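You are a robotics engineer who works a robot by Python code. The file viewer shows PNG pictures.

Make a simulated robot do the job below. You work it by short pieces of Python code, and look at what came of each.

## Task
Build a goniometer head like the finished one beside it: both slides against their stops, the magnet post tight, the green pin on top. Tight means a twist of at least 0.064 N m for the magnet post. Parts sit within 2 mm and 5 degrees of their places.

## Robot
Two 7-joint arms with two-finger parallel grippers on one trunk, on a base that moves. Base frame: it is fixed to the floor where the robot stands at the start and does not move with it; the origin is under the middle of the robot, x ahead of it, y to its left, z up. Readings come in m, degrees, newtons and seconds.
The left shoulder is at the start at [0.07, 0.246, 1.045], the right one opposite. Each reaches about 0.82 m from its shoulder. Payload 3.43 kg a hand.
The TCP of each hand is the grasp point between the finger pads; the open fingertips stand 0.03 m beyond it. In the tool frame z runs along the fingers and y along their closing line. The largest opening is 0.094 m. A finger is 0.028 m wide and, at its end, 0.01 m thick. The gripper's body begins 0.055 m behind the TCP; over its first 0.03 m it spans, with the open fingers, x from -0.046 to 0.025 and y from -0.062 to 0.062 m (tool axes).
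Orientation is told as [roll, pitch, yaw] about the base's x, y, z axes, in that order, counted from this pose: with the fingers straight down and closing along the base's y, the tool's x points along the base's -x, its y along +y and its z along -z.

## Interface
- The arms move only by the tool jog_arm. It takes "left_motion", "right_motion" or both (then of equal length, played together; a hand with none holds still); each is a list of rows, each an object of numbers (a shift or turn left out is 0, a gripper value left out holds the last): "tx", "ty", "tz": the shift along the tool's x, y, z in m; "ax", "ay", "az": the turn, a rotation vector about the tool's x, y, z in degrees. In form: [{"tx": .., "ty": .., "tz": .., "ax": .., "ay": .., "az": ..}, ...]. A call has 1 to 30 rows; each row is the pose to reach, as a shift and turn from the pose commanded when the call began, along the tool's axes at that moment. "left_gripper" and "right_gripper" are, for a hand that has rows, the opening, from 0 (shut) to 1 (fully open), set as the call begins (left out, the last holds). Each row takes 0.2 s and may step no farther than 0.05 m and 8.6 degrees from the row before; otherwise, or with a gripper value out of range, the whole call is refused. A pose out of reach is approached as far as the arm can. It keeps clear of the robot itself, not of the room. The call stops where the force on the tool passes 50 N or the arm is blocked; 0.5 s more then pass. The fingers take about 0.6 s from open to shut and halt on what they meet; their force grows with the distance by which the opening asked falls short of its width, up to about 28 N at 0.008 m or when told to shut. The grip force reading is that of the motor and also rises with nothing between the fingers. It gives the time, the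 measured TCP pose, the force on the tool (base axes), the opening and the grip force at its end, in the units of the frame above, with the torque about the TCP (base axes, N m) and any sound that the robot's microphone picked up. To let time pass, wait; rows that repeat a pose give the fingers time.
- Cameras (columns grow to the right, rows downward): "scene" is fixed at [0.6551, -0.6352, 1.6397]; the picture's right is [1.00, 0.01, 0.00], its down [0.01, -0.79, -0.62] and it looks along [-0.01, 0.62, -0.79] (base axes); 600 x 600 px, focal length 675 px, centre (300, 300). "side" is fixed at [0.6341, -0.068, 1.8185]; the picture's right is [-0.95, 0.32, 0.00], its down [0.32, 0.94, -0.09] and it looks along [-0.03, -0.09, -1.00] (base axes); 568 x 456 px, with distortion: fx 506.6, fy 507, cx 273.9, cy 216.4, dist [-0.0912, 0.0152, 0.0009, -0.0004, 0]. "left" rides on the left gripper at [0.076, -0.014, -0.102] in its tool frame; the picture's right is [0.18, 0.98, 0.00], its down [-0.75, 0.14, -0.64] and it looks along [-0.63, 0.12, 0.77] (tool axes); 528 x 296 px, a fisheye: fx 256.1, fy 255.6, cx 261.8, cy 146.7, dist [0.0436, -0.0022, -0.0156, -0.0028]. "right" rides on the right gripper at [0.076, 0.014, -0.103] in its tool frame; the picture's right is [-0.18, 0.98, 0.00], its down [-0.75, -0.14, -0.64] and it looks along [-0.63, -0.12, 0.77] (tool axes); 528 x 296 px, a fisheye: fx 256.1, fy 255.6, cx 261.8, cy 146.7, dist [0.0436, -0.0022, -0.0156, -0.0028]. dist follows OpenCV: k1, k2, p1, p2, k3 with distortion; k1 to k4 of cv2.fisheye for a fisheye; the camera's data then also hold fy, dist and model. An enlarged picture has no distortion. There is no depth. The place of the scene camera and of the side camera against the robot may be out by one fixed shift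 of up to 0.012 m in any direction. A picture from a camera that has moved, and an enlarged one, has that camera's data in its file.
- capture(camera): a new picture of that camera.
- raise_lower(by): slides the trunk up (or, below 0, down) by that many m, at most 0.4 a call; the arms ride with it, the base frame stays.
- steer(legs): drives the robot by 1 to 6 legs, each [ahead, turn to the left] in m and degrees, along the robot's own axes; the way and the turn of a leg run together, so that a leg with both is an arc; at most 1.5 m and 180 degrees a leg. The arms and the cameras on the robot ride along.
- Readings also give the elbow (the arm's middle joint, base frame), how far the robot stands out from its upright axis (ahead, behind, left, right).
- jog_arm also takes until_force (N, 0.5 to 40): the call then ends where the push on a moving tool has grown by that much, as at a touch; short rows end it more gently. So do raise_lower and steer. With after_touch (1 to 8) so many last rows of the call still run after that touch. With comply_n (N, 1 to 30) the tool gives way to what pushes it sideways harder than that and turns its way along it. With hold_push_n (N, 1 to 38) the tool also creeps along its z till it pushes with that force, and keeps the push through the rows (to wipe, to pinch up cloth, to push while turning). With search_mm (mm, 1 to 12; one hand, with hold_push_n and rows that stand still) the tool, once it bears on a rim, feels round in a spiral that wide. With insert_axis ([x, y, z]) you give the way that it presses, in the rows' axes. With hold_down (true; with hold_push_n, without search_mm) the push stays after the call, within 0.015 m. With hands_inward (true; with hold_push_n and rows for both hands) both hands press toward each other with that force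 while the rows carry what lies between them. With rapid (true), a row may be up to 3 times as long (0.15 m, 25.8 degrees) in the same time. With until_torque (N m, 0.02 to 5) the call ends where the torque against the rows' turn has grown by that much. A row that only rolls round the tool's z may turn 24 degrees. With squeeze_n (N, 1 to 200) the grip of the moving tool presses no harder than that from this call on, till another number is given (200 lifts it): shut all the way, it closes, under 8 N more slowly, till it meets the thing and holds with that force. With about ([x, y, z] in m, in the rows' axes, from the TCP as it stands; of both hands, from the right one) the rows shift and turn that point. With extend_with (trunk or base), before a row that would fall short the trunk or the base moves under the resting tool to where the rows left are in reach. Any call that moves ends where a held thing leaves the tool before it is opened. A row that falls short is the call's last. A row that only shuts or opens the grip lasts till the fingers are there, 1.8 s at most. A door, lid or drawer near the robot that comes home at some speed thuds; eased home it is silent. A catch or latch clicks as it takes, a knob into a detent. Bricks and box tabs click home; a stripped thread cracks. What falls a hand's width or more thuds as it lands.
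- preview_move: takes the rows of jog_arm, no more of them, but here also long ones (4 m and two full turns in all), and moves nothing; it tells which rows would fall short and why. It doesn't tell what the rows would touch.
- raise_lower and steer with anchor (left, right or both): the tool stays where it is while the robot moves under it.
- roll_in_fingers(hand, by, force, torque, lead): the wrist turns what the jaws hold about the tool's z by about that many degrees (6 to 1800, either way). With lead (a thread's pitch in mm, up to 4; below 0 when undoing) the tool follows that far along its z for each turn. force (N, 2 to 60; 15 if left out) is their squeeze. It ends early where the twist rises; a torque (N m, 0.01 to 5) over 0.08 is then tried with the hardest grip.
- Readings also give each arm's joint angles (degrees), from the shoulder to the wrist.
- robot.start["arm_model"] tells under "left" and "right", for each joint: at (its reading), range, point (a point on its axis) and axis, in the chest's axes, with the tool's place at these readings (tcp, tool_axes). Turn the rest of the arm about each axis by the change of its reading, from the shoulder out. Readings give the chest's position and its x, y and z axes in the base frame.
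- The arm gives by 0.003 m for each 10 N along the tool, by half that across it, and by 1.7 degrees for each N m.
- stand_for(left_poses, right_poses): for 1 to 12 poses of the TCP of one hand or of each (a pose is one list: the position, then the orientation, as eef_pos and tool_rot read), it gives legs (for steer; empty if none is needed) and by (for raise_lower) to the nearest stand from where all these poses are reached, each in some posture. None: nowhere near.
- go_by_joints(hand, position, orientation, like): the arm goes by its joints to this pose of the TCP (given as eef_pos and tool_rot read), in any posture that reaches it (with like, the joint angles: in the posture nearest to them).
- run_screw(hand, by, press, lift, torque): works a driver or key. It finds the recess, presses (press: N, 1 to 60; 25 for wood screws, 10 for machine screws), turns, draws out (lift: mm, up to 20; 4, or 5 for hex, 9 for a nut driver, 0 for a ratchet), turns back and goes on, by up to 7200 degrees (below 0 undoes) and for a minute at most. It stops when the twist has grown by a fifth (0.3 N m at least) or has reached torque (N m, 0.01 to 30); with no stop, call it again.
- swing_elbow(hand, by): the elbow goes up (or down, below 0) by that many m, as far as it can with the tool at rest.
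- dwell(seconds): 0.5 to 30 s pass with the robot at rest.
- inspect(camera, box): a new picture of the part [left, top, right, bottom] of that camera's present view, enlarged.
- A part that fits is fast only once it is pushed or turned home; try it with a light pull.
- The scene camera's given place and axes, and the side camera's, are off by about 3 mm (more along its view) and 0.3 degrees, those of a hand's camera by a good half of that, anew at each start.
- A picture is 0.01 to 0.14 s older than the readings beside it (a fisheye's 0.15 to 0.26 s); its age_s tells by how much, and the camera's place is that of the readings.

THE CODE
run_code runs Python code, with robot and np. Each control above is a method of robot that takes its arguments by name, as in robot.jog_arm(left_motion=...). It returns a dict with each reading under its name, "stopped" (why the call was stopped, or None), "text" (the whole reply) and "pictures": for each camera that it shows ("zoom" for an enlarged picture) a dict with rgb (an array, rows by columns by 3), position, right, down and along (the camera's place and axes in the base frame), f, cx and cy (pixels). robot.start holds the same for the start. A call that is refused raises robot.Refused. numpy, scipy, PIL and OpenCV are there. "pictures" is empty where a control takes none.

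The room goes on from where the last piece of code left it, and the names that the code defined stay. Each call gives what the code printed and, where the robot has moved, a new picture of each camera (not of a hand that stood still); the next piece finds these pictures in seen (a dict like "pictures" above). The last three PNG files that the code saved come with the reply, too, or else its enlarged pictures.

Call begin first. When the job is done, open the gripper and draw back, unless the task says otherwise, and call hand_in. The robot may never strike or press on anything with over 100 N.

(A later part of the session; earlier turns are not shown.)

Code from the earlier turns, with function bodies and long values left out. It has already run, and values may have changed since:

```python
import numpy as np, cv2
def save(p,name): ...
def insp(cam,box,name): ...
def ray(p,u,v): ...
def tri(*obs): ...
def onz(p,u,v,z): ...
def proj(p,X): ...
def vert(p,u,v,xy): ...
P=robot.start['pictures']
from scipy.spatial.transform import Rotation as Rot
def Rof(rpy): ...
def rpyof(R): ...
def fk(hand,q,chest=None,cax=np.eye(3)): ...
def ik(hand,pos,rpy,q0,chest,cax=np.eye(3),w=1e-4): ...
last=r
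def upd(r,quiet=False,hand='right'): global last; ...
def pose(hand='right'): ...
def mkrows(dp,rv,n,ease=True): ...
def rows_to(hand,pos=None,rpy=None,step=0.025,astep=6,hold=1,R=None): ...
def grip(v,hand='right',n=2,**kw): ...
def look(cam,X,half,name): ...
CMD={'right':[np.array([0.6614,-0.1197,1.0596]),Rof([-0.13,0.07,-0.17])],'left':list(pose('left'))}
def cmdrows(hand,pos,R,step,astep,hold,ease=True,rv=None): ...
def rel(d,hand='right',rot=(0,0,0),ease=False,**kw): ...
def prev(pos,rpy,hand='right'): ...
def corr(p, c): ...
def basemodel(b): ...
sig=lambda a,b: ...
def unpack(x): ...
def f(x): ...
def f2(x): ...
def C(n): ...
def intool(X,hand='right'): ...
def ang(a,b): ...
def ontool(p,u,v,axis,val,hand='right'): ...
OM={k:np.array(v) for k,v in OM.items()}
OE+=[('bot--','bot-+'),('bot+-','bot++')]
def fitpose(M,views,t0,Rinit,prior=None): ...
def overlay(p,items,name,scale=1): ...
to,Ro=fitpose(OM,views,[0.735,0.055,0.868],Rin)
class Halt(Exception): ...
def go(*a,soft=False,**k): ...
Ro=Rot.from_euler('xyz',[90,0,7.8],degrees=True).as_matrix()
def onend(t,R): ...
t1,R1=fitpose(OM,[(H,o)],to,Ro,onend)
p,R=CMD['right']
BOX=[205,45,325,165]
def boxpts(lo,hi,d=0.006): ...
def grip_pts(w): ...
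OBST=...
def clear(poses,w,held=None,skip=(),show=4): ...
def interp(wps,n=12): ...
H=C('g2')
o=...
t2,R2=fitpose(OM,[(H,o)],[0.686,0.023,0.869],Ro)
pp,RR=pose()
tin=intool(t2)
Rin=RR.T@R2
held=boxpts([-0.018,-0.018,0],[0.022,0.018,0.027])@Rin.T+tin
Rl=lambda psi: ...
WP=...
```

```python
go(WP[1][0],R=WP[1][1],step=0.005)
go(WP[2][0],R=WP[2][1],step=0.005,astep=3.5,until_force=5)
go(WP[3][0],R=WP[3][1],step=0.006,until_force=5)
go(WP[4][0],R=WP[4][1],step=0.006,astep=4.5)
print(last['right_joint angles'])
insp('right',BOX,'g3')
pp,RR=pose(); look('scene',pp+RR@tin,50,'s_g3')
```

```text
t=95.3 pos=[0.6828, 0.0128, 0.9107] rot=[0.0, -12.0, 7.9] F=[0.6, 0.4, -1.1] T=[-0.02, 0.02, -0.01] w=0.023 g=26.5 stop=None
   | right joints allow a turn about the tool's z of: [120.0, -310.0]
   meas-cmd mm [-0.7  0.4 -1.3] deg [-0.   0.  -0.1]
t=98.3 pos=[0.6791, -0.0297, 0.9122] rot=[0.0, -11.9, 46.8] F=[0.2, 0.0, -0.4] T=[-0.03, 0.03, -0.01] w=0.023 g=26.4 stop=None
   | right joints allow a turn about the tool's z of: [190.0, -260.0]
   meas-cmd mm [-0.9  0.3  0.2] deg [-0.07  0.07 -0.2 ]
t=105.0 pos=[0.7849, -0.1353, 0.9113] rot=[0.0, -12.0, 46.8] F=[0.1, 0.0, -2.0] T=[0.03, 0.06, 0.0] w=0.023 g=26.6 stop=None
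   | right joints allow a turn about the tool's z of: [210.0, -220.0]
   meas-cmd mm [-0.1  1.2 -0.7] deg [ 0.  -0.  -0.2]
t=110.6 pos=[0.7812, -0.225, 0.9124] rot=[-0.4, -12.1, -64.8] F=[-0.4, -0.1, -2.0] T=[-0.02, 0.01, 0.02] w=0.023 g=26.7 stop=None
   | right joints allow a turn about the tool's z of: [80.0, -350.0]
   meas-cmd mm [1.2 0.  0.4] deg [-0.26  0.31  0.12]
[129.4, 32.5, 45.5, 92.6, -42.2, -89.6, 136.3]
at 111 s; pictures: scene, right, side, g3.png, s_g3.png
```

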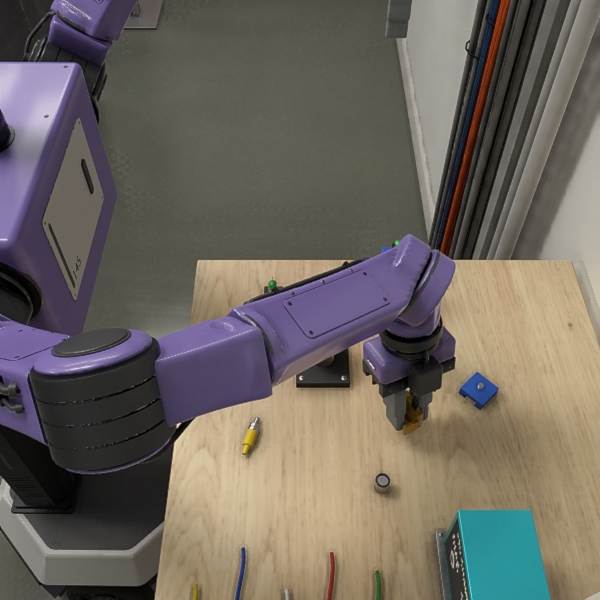

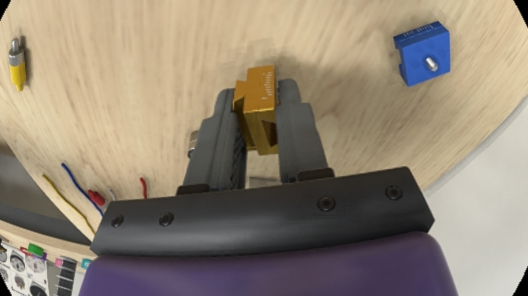

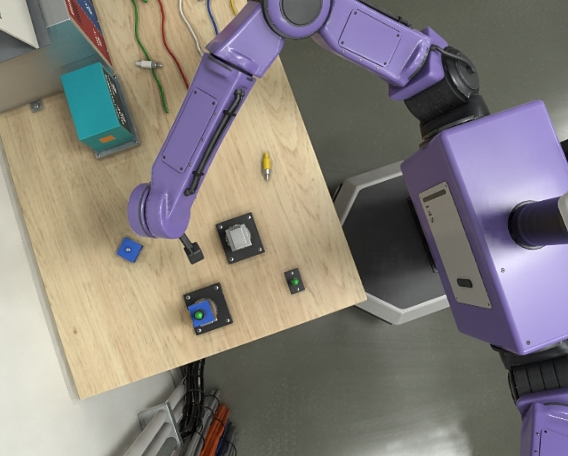

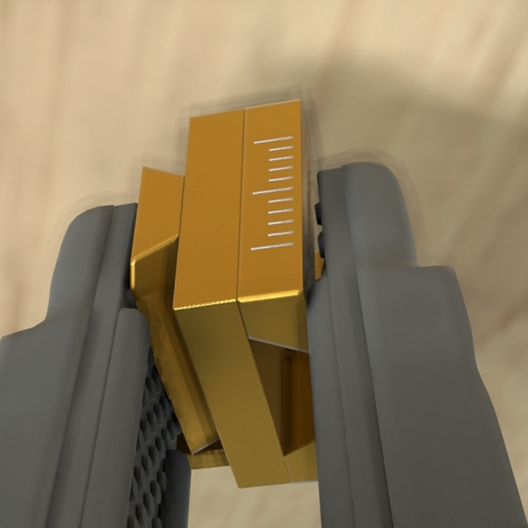

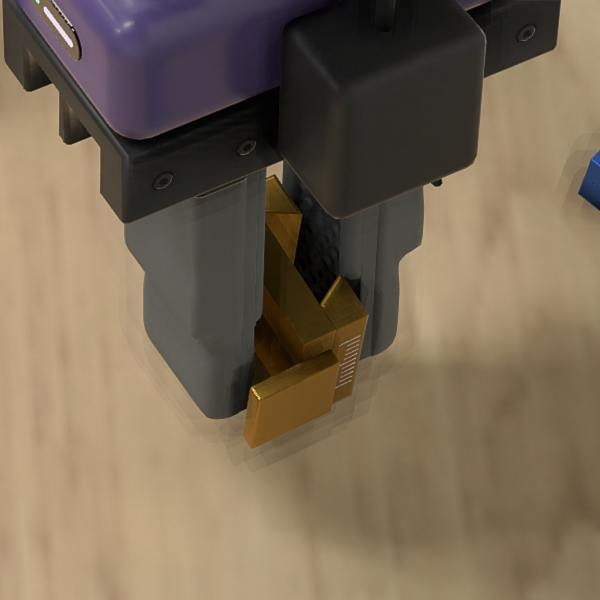

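```python
upd(robot.dwell(seconds=3))
Rp=Rot.from_euler('xyz',[89.7,0,-65],degrees=True).as_matrix()
Rt=Rp@Rin.T; print(rpyof(Rt))
tp=np.array([0.785,-0.222,0.868+0.006])
go(tp-Rt@tin,R=Rt,step=0.004,astep=1)
go(CMD['right'][0]+[0,0,-0.012],step=0.0006,ease=False,until_force=3,soft=True)
upd(robot.dwell(seconds=1))
pp,RR=pose(); print(pp+RR@tin)
insp('right',BOX,'g4'); look('scene',pp+RR@tin,50,'s_g4')
```

```text
t=113.6 pos=[0.7812, -0.2247, 0.9126] rot=[-0.4, -12.1, -64.8] F=[0.3, 0.9, -1.9] T=[0.02, -0.03, 0.04] w=0.023 g=27.0 stop=None
[ -3.4414 -12.0731 -65.2015]
t=115.2 pos=[0.7762, -0.2234, 0.8928] rot=[-3.5, -12.0, -65.2] F=[-0.5, -0.2, -1.8] T=[-0.02, -0.04, -0.02] w=0.023 g=27.2 stop=None
   | right joints allow a turn about the tool's z of: [80.0, -350.0]
   meas-cmd mm [ 0.1 -0.5  0.5] deg [ 0.04  0.08 -0.01]
t=118.0 pos=[0.7751, -0.2234, 0.8886] rot=[-3.5, -12.0, -65.2] F=[-0.3, 0.3, -2.7] T=[0.05, 0.02, -0.02] w=0.023 g=26.6 stop=stopped in row 11 (right hand): the force on the tool changed by as much as was asked; the commanded pose now lies on the row's line, as far along as the tool got
   | right joints allow a turn about the tool's z of: [80.0, -350.0] | stopped in row 11 (right hand): the force on the tool changed by as much as was asked; the commanded pose now lies on the row's line, as far along as the tool got
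   CMD reset to measured
t=119.0 pos=[0.7755, -0.222, 0.8877] rot=[-3.5, -12.0, -65.2] F=[0.3, 0.8, -0.4] T=[0.0, -0.02, -0.02] w=0.023 g=26.9 stop=None
[ 0.7844 -0.2211  0.8694]
at 119 s; pictures: scene, right, side, g4.png, s_g4.png
```

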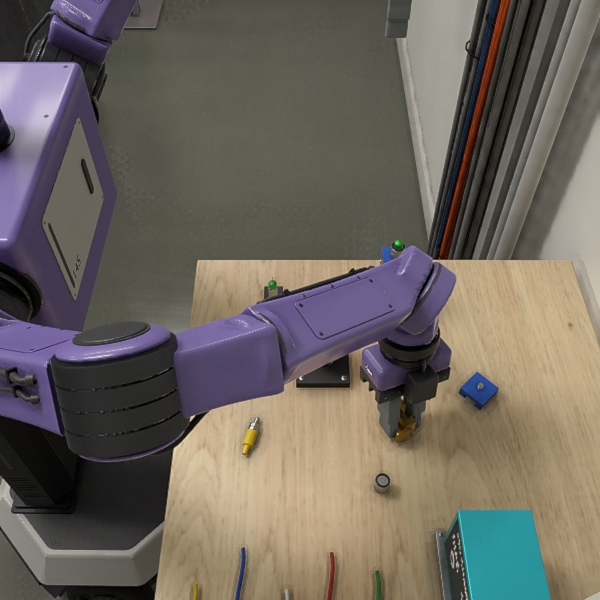

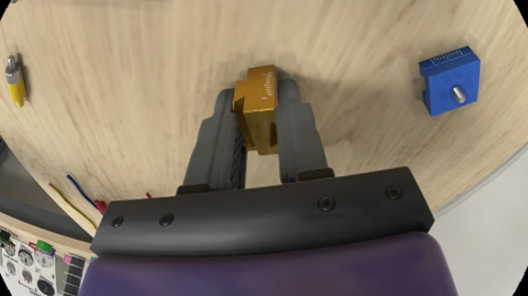

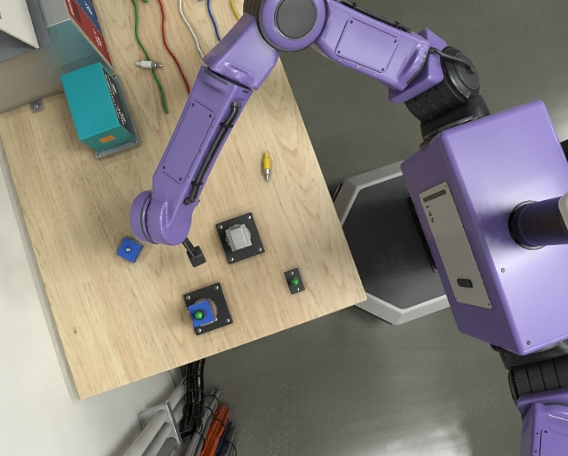

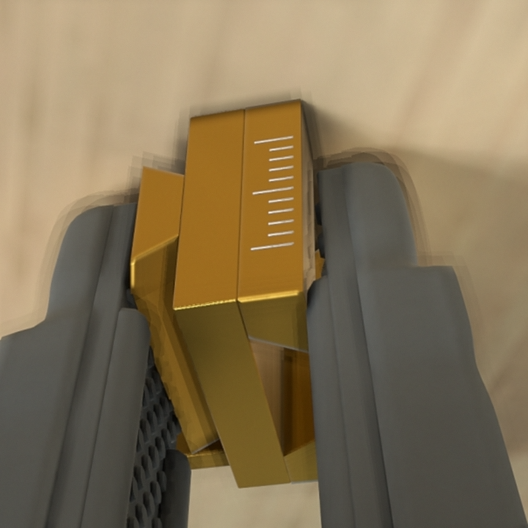

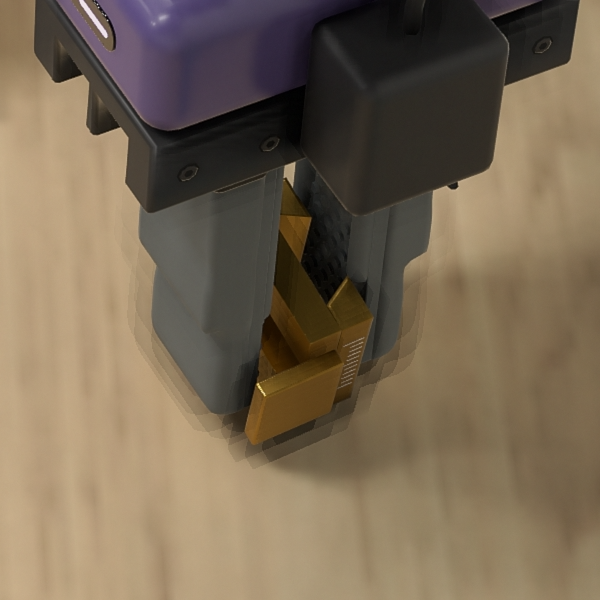

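```python
rel([0,0,-0.0003],hold=4)
grip(0.23,n=3); 
grip(0.28,n=3); insp('right',BOX,'g5')
grip(0.34,n=3); 
grip(0.44,n=3); insp('right',BOX,'g6')
pp,RR=pose(); look('scene',pp+RR@tin,50,'s_g6')
```

```text
t=120.0 pos=[0.7755, -0.222, 0.8877] rot=[-3.5, -12.0, -65.2] F=[0.7, 0.9, -0.6] T=[-0.01, -0.01, 0.01] w=0.023 g=26.5 stop=None
   | right joints allow a turn about the tool's z of: [80.0, -350.0]
   meas-cmd mm [ 0.4  1.4 -0.6] deg [ 0.04  0.08 -0.01]
t=120.8 pos=[0.7755, -0.222, 0.8877] rot=[-3.5, -12.0, -65.2] F=[-0.4, 0.5, -0.1] T=[-0.02, 0.02, -0.03] w=0.0233 g=7.0 stop=None
   | right joints allow a turn about the tool's z of: [80.0, -350.0]
t=121.6 pos=[0.7756, -0.222, 0.8875] rot=[-3.5, -12.0, -65.2] F=[0.3, 0.7, 0.2] T=[-0.03, 0.0, -0.01] w=0.0266 g=0.0 stop=None
   | right joints allow a turn about the tool's z of: [80.0, -350.0]
t=122.6 pos=[0.7758, -0.2219, 0.8873] rot=[-3.5, -12.0, -65.2] F=[-0.2, 0.0, 0.4] T=[0.02, -0.02, -0.02] w=0.0315 g=0.0 stop=None
   | right joints allow a turn about the tool's z of: [80.0, -350.0]
t=123.6 pos=[0.7764, -0.2232, 0.8888] rot=[-3.5, -12.0, -65.2] F=[0.3, -0.6, 0.4] T=[0.01, 0.02, -0.02] w=0.0415 g=0.1 stop=None
   | right joints allow a turn about the tool's z of: [80.0, -350.0]
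at 124 s; pictures: scene, right, side, g5.png, g6.png, s_g6.png
```

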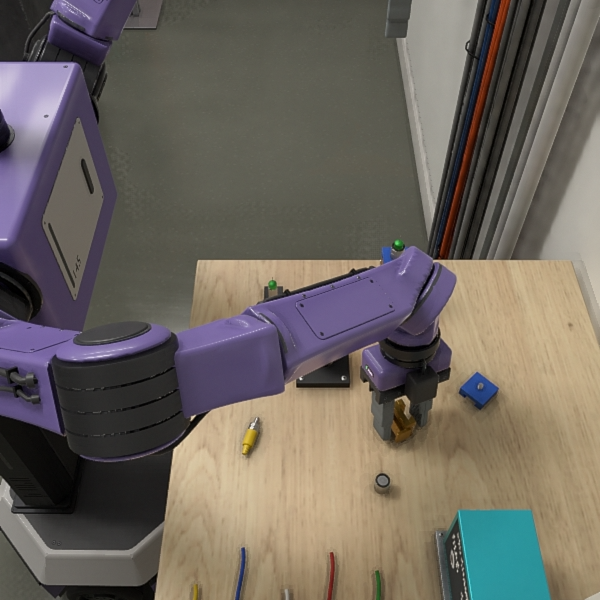

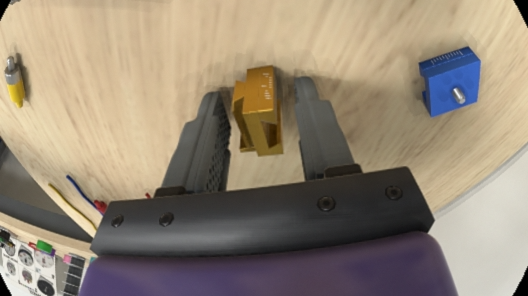

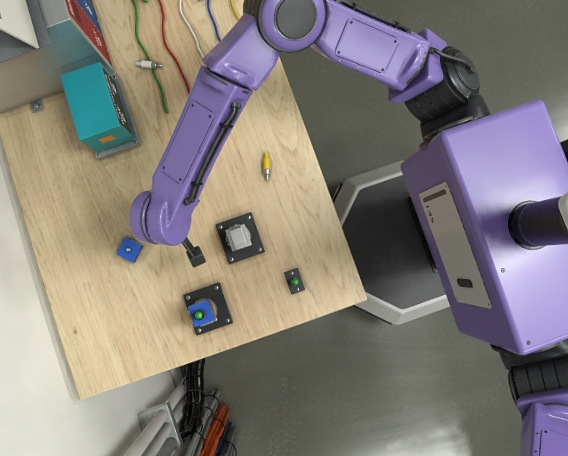

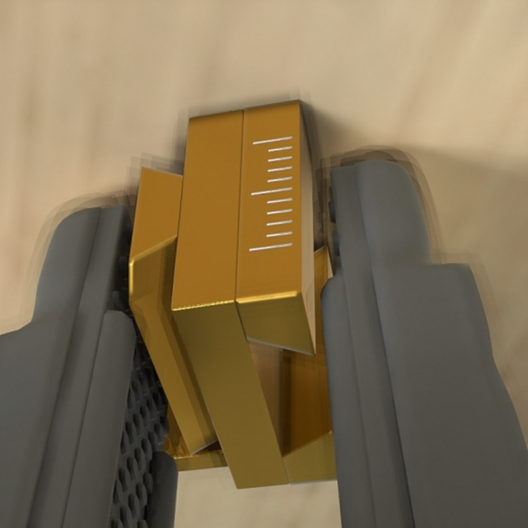

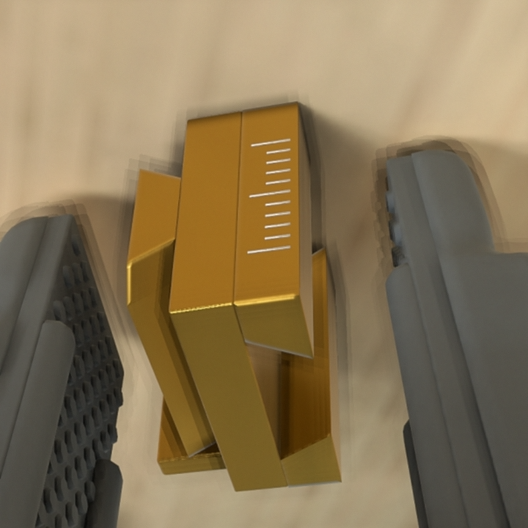

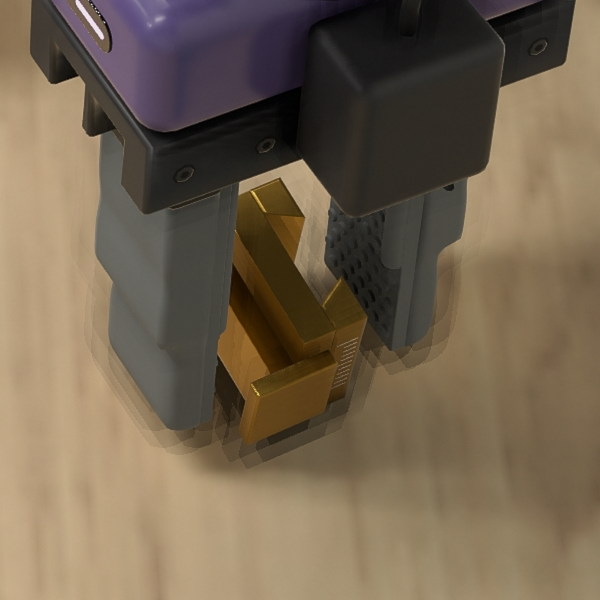

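```python
p,R=CMD['right']
rel(-0.05*R[:,2],step=0.006)
go([0.72,-0.25,0.98],[0,-12,-20],grip=0.62)
Rp=Rot.from_euler('xyz',[90,0,-65],degrees=True).as_matrix(); tp=np.array([0.7848,-0.222,0.868])
Ra=Rof([0,-45,25]); Rb=Ra@Rot.from_euler('z',180,degrees=True).as_matrix()
tip=tp+Rp@np.array([0.002,-0.005,0.0125]); tcpA=tip-0.03*Ra[:,2]
print(tcpA)
hov=tcpA-0.06*Ra[:,2]
clear(interp([CMD['right'],(hov,Ra),(tcpA,Ra)]),0.058,show=6)
up=tcpA+[0,0,0.025]
clear([(up,Ra@Rot.from_euler('z',a,degrees=True).as_matrix()) for a in np.linspace(0,-180,25)],0.04,show=6)
clear([(tcpA,Rb)],0.058,show=6)
ch=np.array(last['chest position']); q=np.array(last['right_joint angles'])
for ps,Rx in [(hov,Ra),(tcpA,Ra),(up,Ra@Rot.from_euler('z',-90,degrees=True).as_matrix()),(up,Rb)]:
    q,e=ik('right',ps,rpyof(Rx),q,ch); print(q.round(0),round(e,4),fk('right',q,ch)[2][3])
prev(hov,[0,-45,25])
```

```text
t=125.9 pos=[0.7727, -0.2109, 0.9367] rot=[-3.5, -12.0, -65.2] F=[-0.1, 0.0, 0.2] T=[-0.04, -0.04, -0.03] w=0.0415 g=0.0 stop=None
   | right joints allow a turn about the tool's z of: [80.0, -350.0]
   meas-cmd mm [-0.7  1.8 -0.4] deg [ 0.04  0.08 -0.01]
t=128.0 pos=[0.7214, -0.2484, 0.9791] rot=[-0.2, -12.2, -19.9] F=[-0.4, 0.5, 0.1] T=[0.0, -0.04, 0.0] w=0.0585 g=0.1 stop=None
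   | right joints allow a turn about the tool's z of: [150.0, -310.0]
   meas-cmd mm [ 1.4  1.6 -0.9] deg [-0.25 -0.12  0.06]
[ 0.7551 -0.2381  0.8842]
  clear: [(('fing', 'table'), 3.1), (('cam', 'plug'), 5.1), (('fing', 'post'), 13.0), (('cam', 'table'), 18.7), (('fing', 'baseplate'), 29.5), (('body', 'post'), 33.6)]
  clear: [(('fing', 'table'), 14.0), (('cam', 'plug'), 27.4), (('fing', 'post'), 28.9), (('cam', 'table'), 39.3), (('body', 'basetop'), 41.3), (('cam', 'wires'), 42.1)]
  clear: [(('fing', 'table'), 3.1), (('fing', 'post'), 13.0), (('fing', 'baseplate'), 29.5), (('body', 'post'), 33.6), (('body', 'basetop'), 36.7), (('body', 'table'), 41.3)]
[133.  85.  49. 133. -91. -56.  44.] 0.0 [ 0.3413 -0.5329  1.0622]
[ 124.   73.   48.  125. -102.  -44.   49.] 0.0 [ 0.3914 -0.5174  1.0872]
[129.  73.  47. 125. -96. -47. -43.] 0.0 [ 0.3873 -0.5174  1.0953]
[ 132.   73.   45.  125.  -96.  -46. -132.] 0.0 [ 0.3874 -0.5166  1.0995]
every row is in reach
at 128 s; pictures: scene, right, side
```

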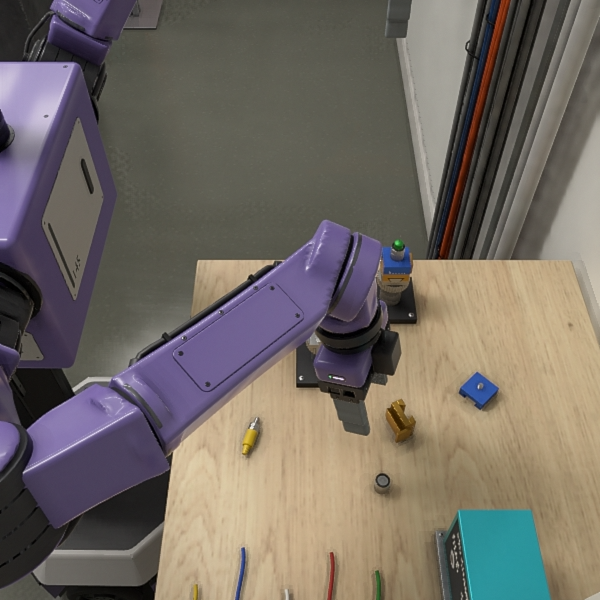

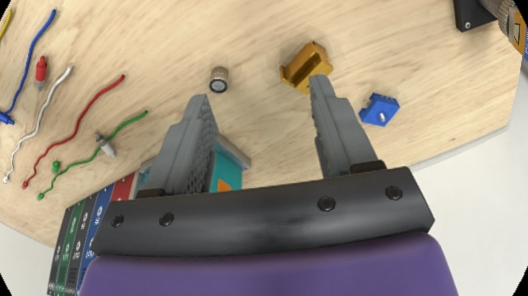

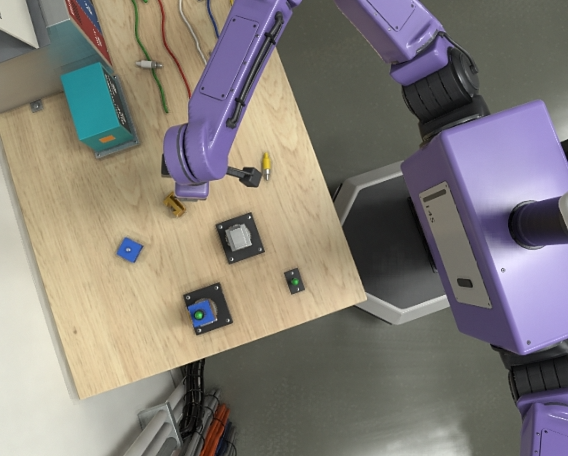

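```python
go([0.66,-0.25,1.03],[0,0,30])
a=look('scene',tp,40,'s_or3'); b=look('side',tp,40,'t_or3')
overlay(C(a),[(OM,OE,tp,Rp,(255,0,0))],'a');overlay(C(b),[(OM,OE,tp,Rp,(255,0,0))],'b')
c=look('right',tp,40,'h_or9');overlay(C(c),[(OM,OE,tp,Rp,(255,0,0))],'c')
```

```text
t=130.6 pos=[0.6582, -0.2488, 1.0293] rot=[-0.1, 0.1, 30.1] F=[-0.1, 0.3, 0.0] T=[-0.02, 0.01, 0.01] w=0.0585 g=0.1 stop=None
   | right joints allow a turn about the tool's z of: [140.0, -270.0]
   meas-cmd mm [-1.8  1.2 -0.7] deg [-0.14  0.04  0.1 ]
at 131 s; pictures: scene, right, side, b.png, h_or9.png, c.png
```

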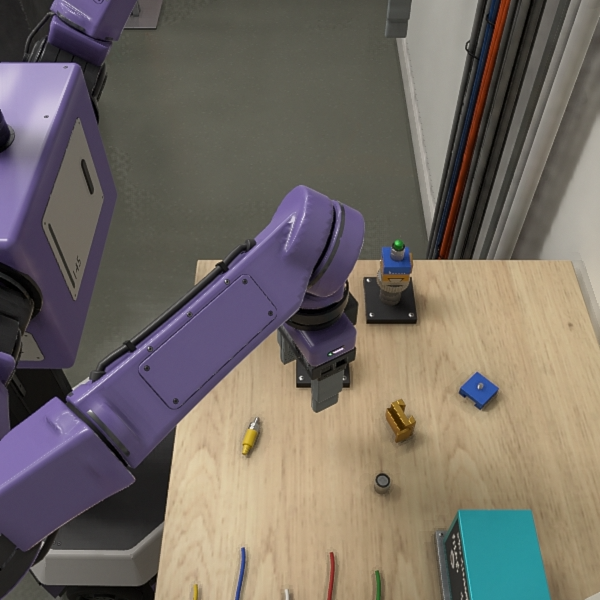

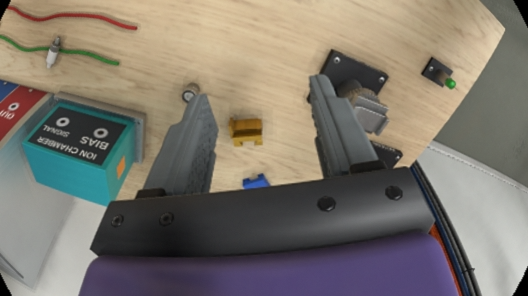

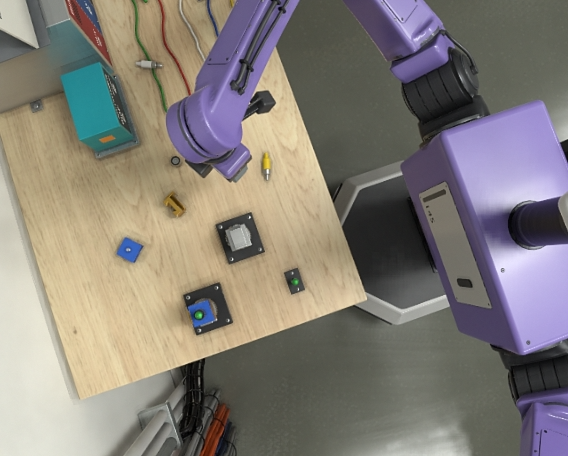

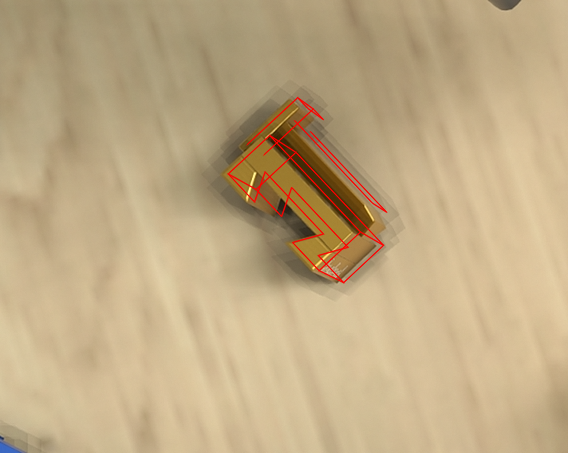

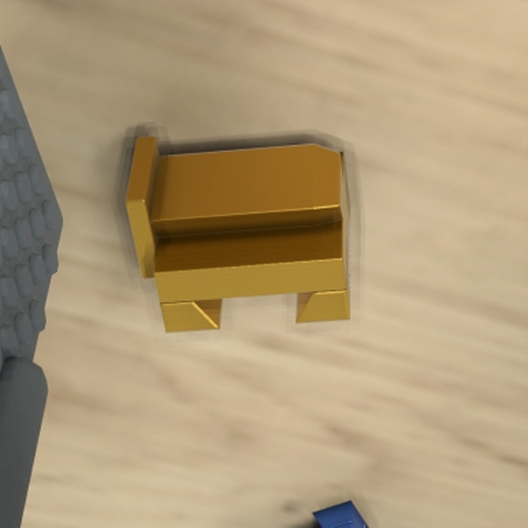

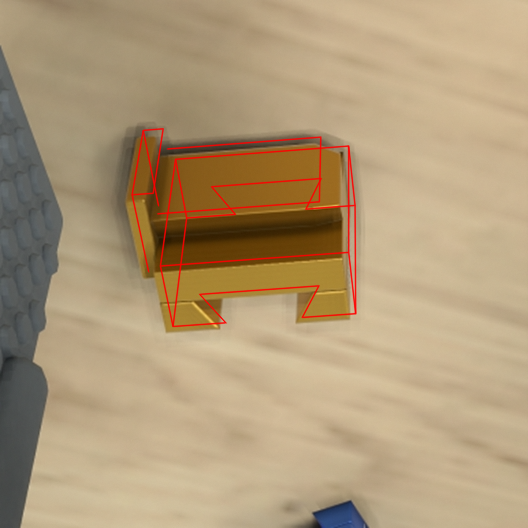

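```python
tp=np.array([0.7862,-0.2225,0.868])
Rb=Rof([0,50,205]); Ra=Rof([0,-40,25])
tip=tp+Rp@np.array([0.002,-0.0035,0.012]); tcpB=tip-0.03*Rb[:,2]
hov=tcpB-0.055*Rb[:,2]
W1=([0.70,-0.25,1.03],Rof([0,0,120]));W2=([0.72,-0.25,1.0],Rof([0,15,205]))
clear(interp([CMD['right'],W1,W2,(hov,Rb)]),0.058,show=4); clear(interp([(hov,Rb),(tcpB,Rb)]),0.058,show=6)
go(W1[0],R=W1[1]);go(W2[0],R=W2[1]);prev(hov,rpyof(Rb)); go(hov,R=Rb,step=0.012,astep=4)
print(last['right_joint angles'],last['right_elbow'])
c=look('right',tp,60,'h_or10');overlay(C(c),[(OM,OE,tp,Rp,(255,0,0))],'c')
```

```text
clear: [(('fing', 'post'), 19.4), (('fing', 'table'), 39.1), (('fing', 'baseplate'), 49.6), (('fing', 'basetop'), 50.0)]
  clear: [(('fing', 'table'), 3.8), (('fing', 'post'), 11.3), (('body', 'post'), 29.0), (('fing', 'baseplate'), 30.5), (('body', 'table'), 34.0), (('body', 'basetop'), 39.0)]
t=134.3 pos=[0.6993, -0.2492, 1.0297] rot=[0.4, 0.2, 119.9] F=[-0.8, 0.1, -0.7] T=[-0.04, -0.01, -0.01] w=0.0585 g=0.0 stop=None
   | right joints allow a turn about the tool's z of: [280.0, -170.0]
   meas-cmd mm [-0.7  0.8 -0.3] deg [-0.37  0.25 -0.1 ]
t=137.7 pos=[0.7193, -0.2486, 0.9989] rot=[0.2, 14.8, -155.1] F=[-0.4, -0.8, 0.1] T=[-0.02, 0.02, -0.02] w=0.0585 g=0.1 stop=None
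   | right joints allow a turn about the tool's z of: [300.0, -80.0]
   meas-cmd mm [-0.7  1.4 -1.1] deg [-0.26  0.1  -0.15]
every row is in reach
t=140.0 pos=[0.7165, -0.2559, 0.9192] rot=[0.4, 49.9, -154.9] F=[1.0, 0.4, 1.3] T=[0.03, 0.02, 0.03] w=0.0585 g=0.0 stop=None
   | right joints allow a turn about the tool's z of: [310.0, -30.0]
   meas-cmd mm [-0.7  1.   0.1] deg [-0.28 -0.02 -0.21]
[67.8, 89.3, 111.6, 134.7, -100.1, -51.4, -136.1] [0.3271, -0.5351, 1.0432]
at 140 s; pictures: scene, right, side, h_or10.png, c.png
```

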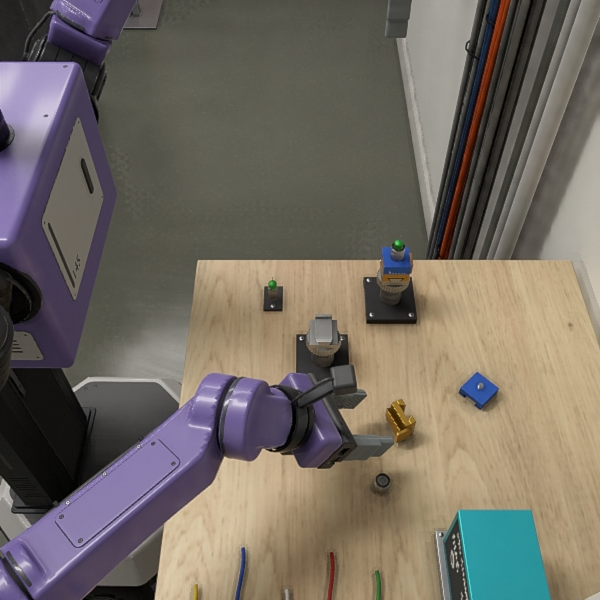

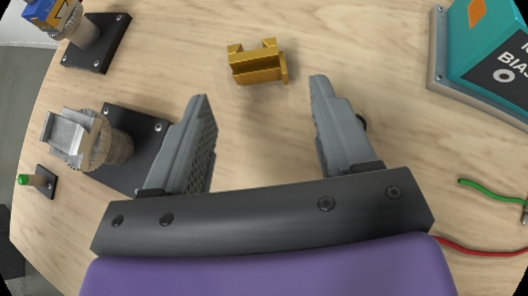

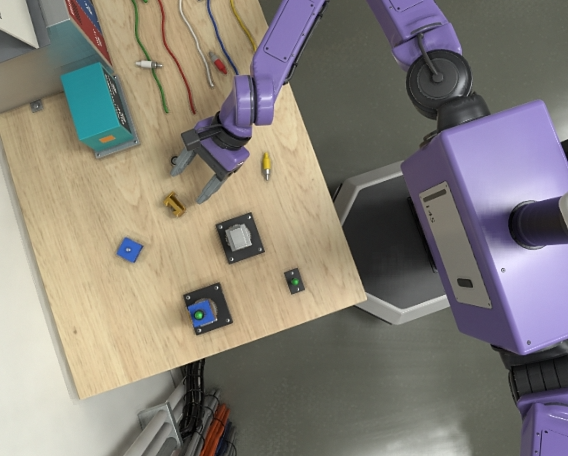

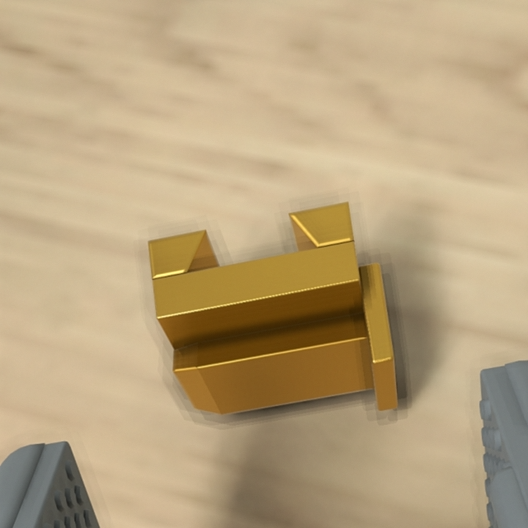

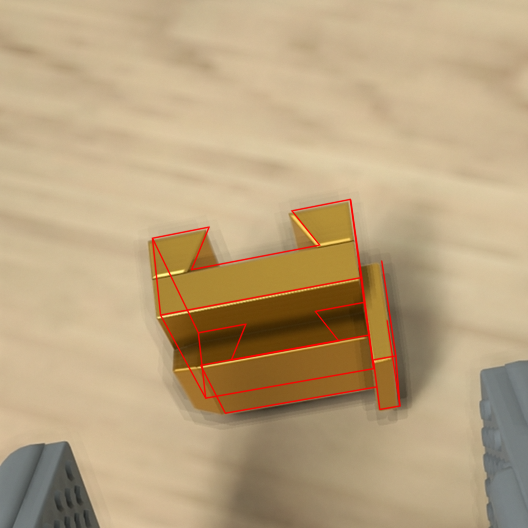

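```python
go(tcpB+Rb@np.array([0,-0.0005,-0.02]),grip=0.55,step=0.005,ease=False,until_force=3)
go(tcpB+Rb@np.array([0,-0.0005,0]),step=0.002,ease=False,until_force=3)
c=insp('right',[195,35,335,175],'h_or11');overlay(C(c),[(OM,OE,tp,Rp,(255,0,0))],'c')
look('scene',tp,50,'a');look('side',tp,48,'b')
```

```text
t=142.1 pos=[0.7406, -0.2445, 0.8968] rot=[0.4, 49.8, -154.9] F=[-0.2, 0.3, -0.1] T=[0.02, 0.01, 0.03] w=0.0516 g=0.0 stop=None
   | right joints allow a turn about the tool's z of: [300.0, -30.0]
   meas-cmd mm [-0.6  0.6  0.2] deg [-0.32  0.07 -0.21]
t=144.7 pos=[0.7556, -0.2379, 0.8841] rot=[0.4, 49.8, -155.0] F=[0.1, 0.3, 0.2] T=[0.01, 0.0, -0.01] w=0.0516 g=0.1 stop=None
   | right joints allow a turn about the tool's z of: [300.0, -40.0]
   meas-cmd mm [0.5 0.7 0.3] deg [-0.32  0.07 -0.31]
at 145 s; pictures: scene, right, side, c.png, a.png, b.png
```

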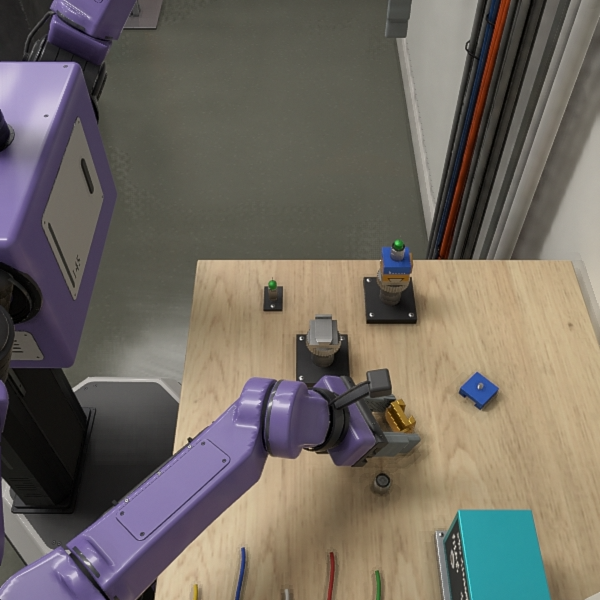

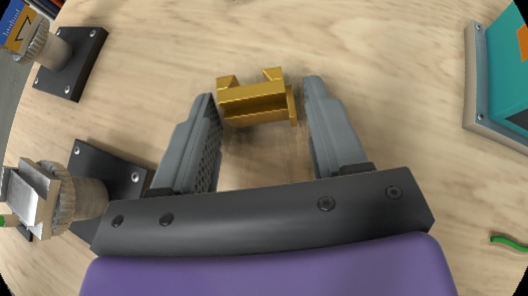

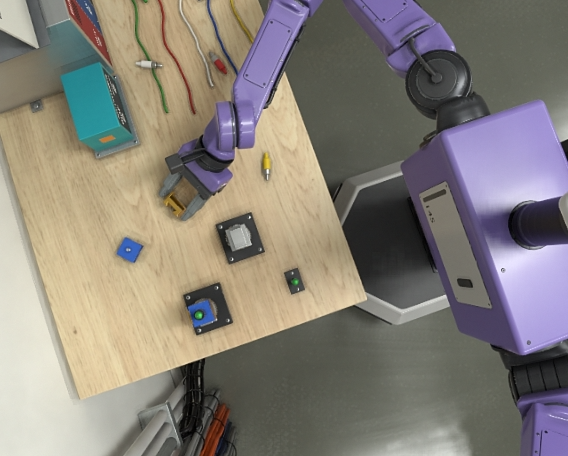

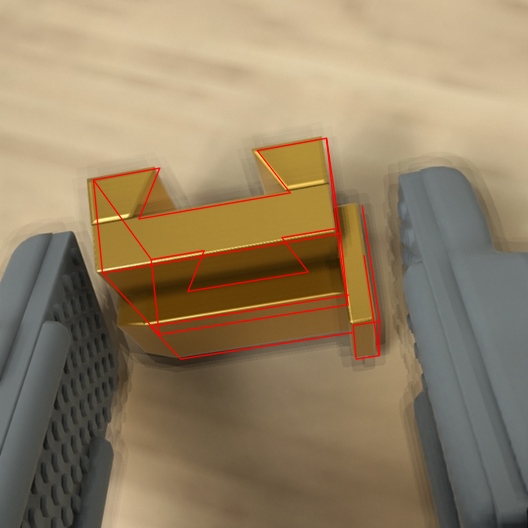

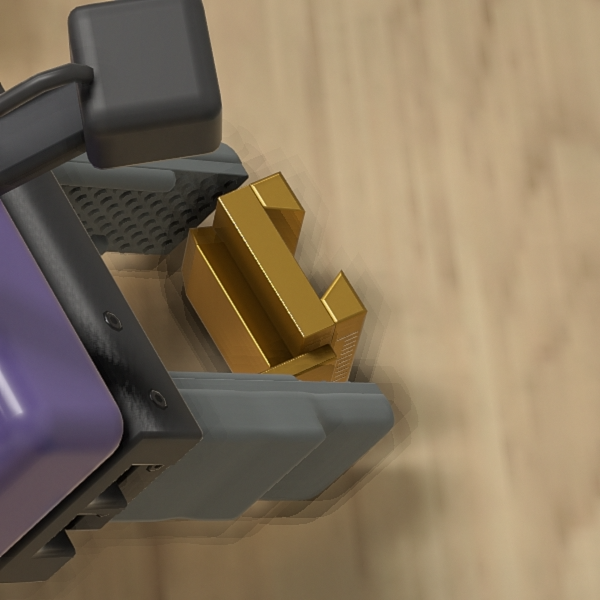

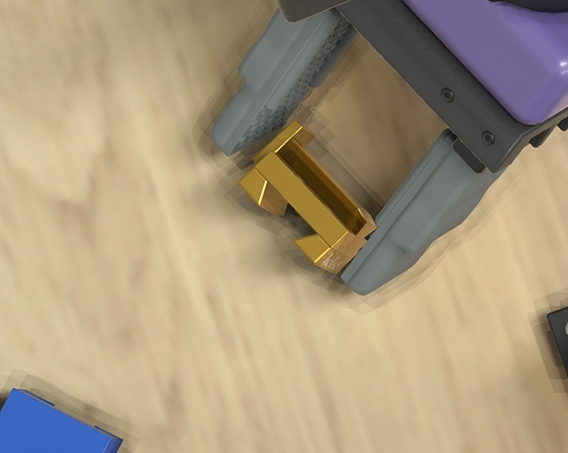

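```python
grip(0.46,n=2); grip(0.41,n=2); grip(0.0,n=4)
BOX2=[195,35,335,175]
insp('right',BOX2,'g0')
rel([0,0,0.004],step=0.002)
upd(robot.dwell(seconds=5))
insp('right',BOX2,'g1')
rel([0,0,0.006],step=0.006); rel([0,0,-0.005],step=0.006)
upd(robot.dwell(seconds=3))
insp('right',BOX2,'g2')
```

```text
t=145.4 pos=[0.7558, -0.2379, 0.8838] rot=[0.4, 49.8, -155.0] F=[0.7, 0.4, 0.5] T=[-0.01, 0.02, 0.01] w=0.0437 g=0.2 stop=None
   | right joints allow a turn about the tool's z of: [300.0, -40.0]
t=146.2 pos=[0.7557, -0.2378, 0.8838] rot=[0.3, 49.8, -155.0] F=[-1.2, 0.5, 0.0] T=[0.02, 0.0, 0.02] w=0.0402 g=3.8 stop=None
   | right joints allow a turn about the tool's z of: [300.0, -40.0]
t=147.4 pos=[0.7557, -0.2378, 0.8838] rot=[0.3, 49.8, -155.0] F=[0.5, 0.3, 0.5] T=[0.0, 0.02, 0.02] w=0.0397 g=28.0 stop=None
   | right joints allow a turn about the tool's z of: [300.0, -40.0]
t=148.2 pos=[0.7569, -0.2377, 0.8869] rot=[0.3, 49.8, -155.0] F=[-0.7, 0.4, -2.1] T=[-0.01, 0.0, 0.01] w=0.0397 g=27.4 stop=None
   | right joints allow a turn about the tool's z of: [300.0, -40.0]
   meas-cmd mm [ 1.8  0.9 -0.9] deg [-0.26  0.1  -0.23]
t=153.2 pos=[0.7569, -0.2377, 0.8869] rot=[0.3, 49.8, -155.0] F=[0.4, -0.1, -1.2] T=[-0.04, 0.02, 0.0] w=0.0397 g=27.6 stop=None
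t=153.9 pos=[0.7563, -0.2368, 0.8934] rot=[0.3, 49.7, -155.0] F=[-0.2, 0.0, -1.4] T=[-0.03, 0.07, 0.02] w=0.0397 g=27.6 stop=None
   | right joints allow a turn about the tool's z of: [300.0, -40.0]
   meas-cmd mm [ 1.2  1.8 -0.4] deg [-0.3   0.19 -0.23]
t=154.7 pos=[0.7558, -0.2363, 0.8888] rot=[0.3, 49.8, -155.0] F=[0.5, 0.9, -1.2] T=[-0.04, 0.05, 0.01] w=0.0397 g=27.6 stop=None
   | right joints allow a turn about the tool's z of: [300.0, -40.0]
   meas-cmd mm [0.7 2.3 0. ] deg [-0.26  0.1  -0.23]
t=157.7 pos=[0.756, -0.2363, 0.8888] rot=[0.3, 49.8, -155.0] F=[-0.1, -0.2, -0.7] T=[0.01, 0.04, -0.03] w=0.0397 g=27.0 stop=None
at 158 s; pictures: scene, right, side, g0.png, g1.png, g2.png
```

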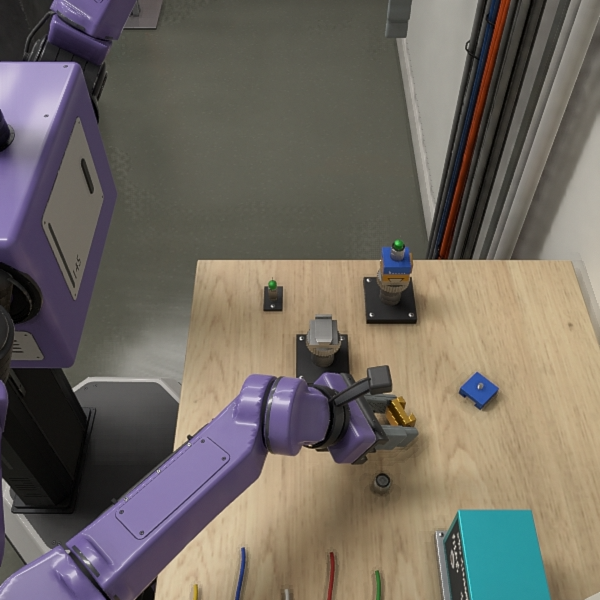

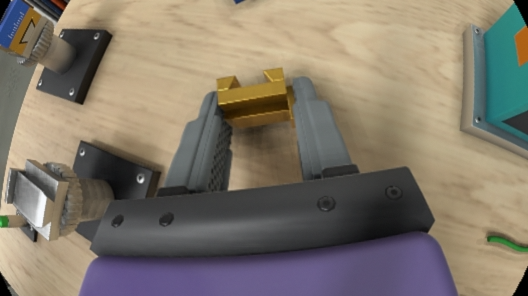

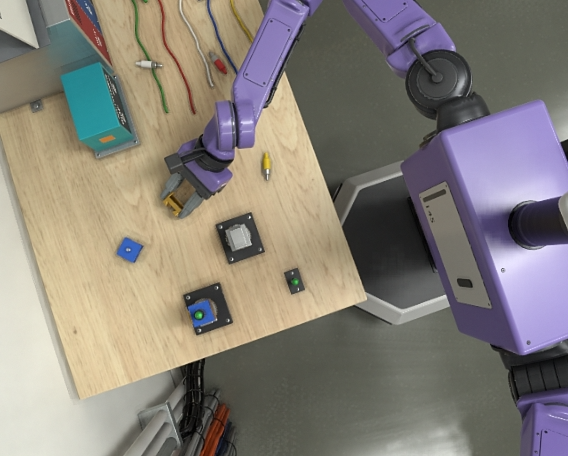

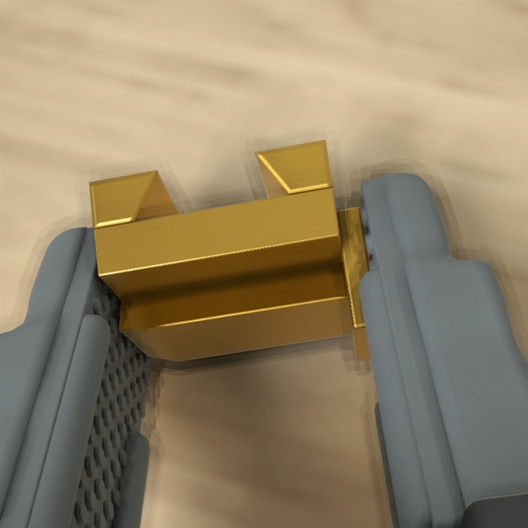

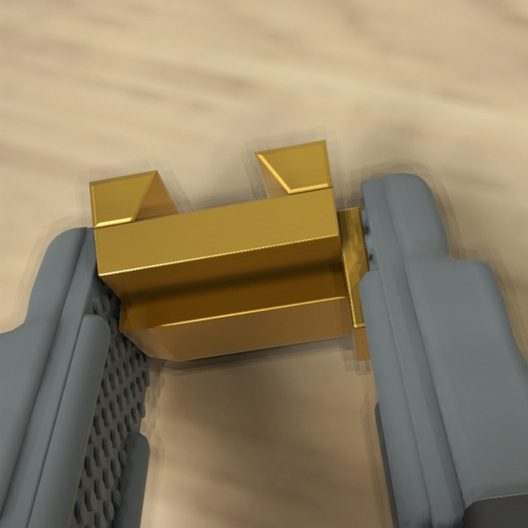

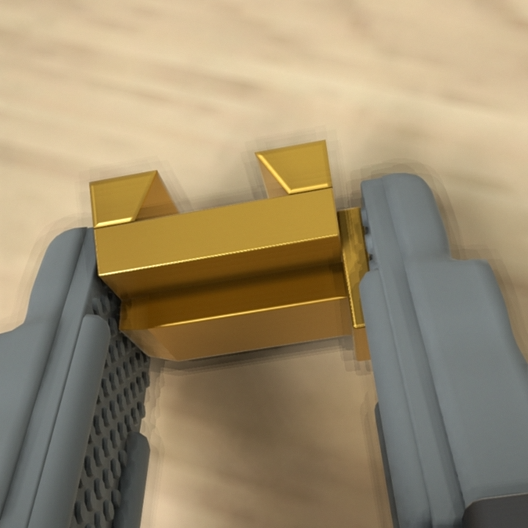

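```python
H=C('g2')
o={'bot-+':(89,183),'mid-+':(94,227),'top-+':(100,277),'gb-+':(157,171),'gt-+':(137,219),'gb++':(256,152),'gt++':(289,194),'bot++':(326,140),'mid++':(332,187),'top++':(338,236),'rail+':(150,328),'raile+':(348,296),'rail-':(182,361)}
t2,R2=fitpose(OM,[(H,o)],tp,Rp)
pp,RR=pose(); tin=intool(t2); Rin=RR.T@R2
print(t2,Rot.from_matrix(R2).as_euler('xyz',degrees=True),tin,Rin)
Rin=Rb.T@Rp; tin=Rb.T@(tp-(tcpB+Rb@np.array([0,-0.0005,0]))); print(tin,Rin)
held=boxpts([-0.018,-0.018,0],[0.022,0.018,0.027])@Rin.T+tin
Rz=lambda a:Rot.from_euler('z',a,degrees=True).as_matrix()
print('final part axes',Ra@Rin)
up=CMD['right'][0]+[0.01,0.01,0.022]
R45=Rof([0,45,205])
seq=[(up,R45)]+[(up,R45@Rz(a)) for a in (60,120,180)]+[(up,Ra)]
tf=np.array([0.795,-0.212,0.85]); tcpF=tf-Ra@tin
clear(interp([CMD['right']]+seq[:1]),0.04,held,show=4)
clear(interp(seq),0.04,held,show=7)
clear(interp([seq[-1],(tcpF,Ra),(tcpF-0.05*Ra[:,2],Ra)]),0.052,show=7)
```

```text
fit rms 1.02 max 2.2
[ 0.7853 -0.2225  0.8735] [ 90.2372  -0.8728 -65.1672] [ 0.0093 -0.0003  0.0346] [[ 0.0098  0.7611 -0.6486]
 [ 0.9999 -0.0118  0.0011]
 [-0.0068 -0.6486 -0.7611]]
[ 0.0104 -0.0015  0.0369] [[ 0.      0.766  -0.6428]
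 [ 1.     -0.      0.    ]
 [ 0.     -0.6428 -0.766 ]]
final part axes [[-0.4226 -0.9063 -0.    ]
 [ 0.9063 -0.4226  0.    ]
 [-0.     -0.      1.    ]]
  clear: [(('held', 'table'), 5.0), (('fing', 'table'), 8.8), (('fing', 'post'), 21.2), (('body', 'post'), 33.6)]
  clear: [(('held', 'table'), 11.8), (('fing', 'table'), 15.5), (('cam', 'plug'), 32.5), (('body', 'basetop'), 33.3), (('fing', 'post'), 38.6), (('cam', 'table'), 40.8), (('fing', 'baseplate'), 45.8)]
  clear: [(('fing', 'table'), 3.0), (('body', 'basetop'), 25.9), (('cam', 'table'), 31.7), (('cam', 'plug'), 31.7), (('fing', 'baseplate'), 37.2), (('body', 'post'), 37.5), (('fing', 'post'), 39.6)]
at 158 s; pictures: none, as the robot has not moved
```

```python
for p_,R_ in seq: go(p_,R=R_,step=0.004,astep=4,quiet=True)
upd(last); print(last['right_joint angles'],last['right_elbow'])
go(tcpF+[0,0,0.007],step=0.003,until_force=4)
insp('right',BOX2,'g3'); look('scene',tf+[0,0,0.01],50,'a'); look('side',tf+[0,0,0.01],48,'b')
```

```text
t=170.8 pos=[0.7639, -0.2282, 0.9112] rot=[-0.6, -39.9, 25.5] F=[-0.6, 0.1, -1.7] T=[-0.01, 0.0, 0.0] w=0.0397 g=27.2 stop=None
   | right joints allow a turn about the tool's z of: [120.0, -220.0]
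[68.8, 70.6, 114.8, 121.2, -91.1, -72.3, 47.3] [0.4125, -0.5113, 1.0172]
t=173.1 pos=[0.781, -0.2167, 0.892] rot=[-0.4, -39.9, 25.4] F=[0.0, 0.1, -1.8] T=[-0.02, 0.02, 0.0] w=0.0397 g=27.6 stop=None
   | right joints allow a turn about the tool's z of: [120.0, -220.0]
   meas-cmd mm [0.9 0.6 0. ] deg [-0.32 -0.04  0.14]
at 173 s; pictures: scene, right, side, g3.png, a.png, b.png
```

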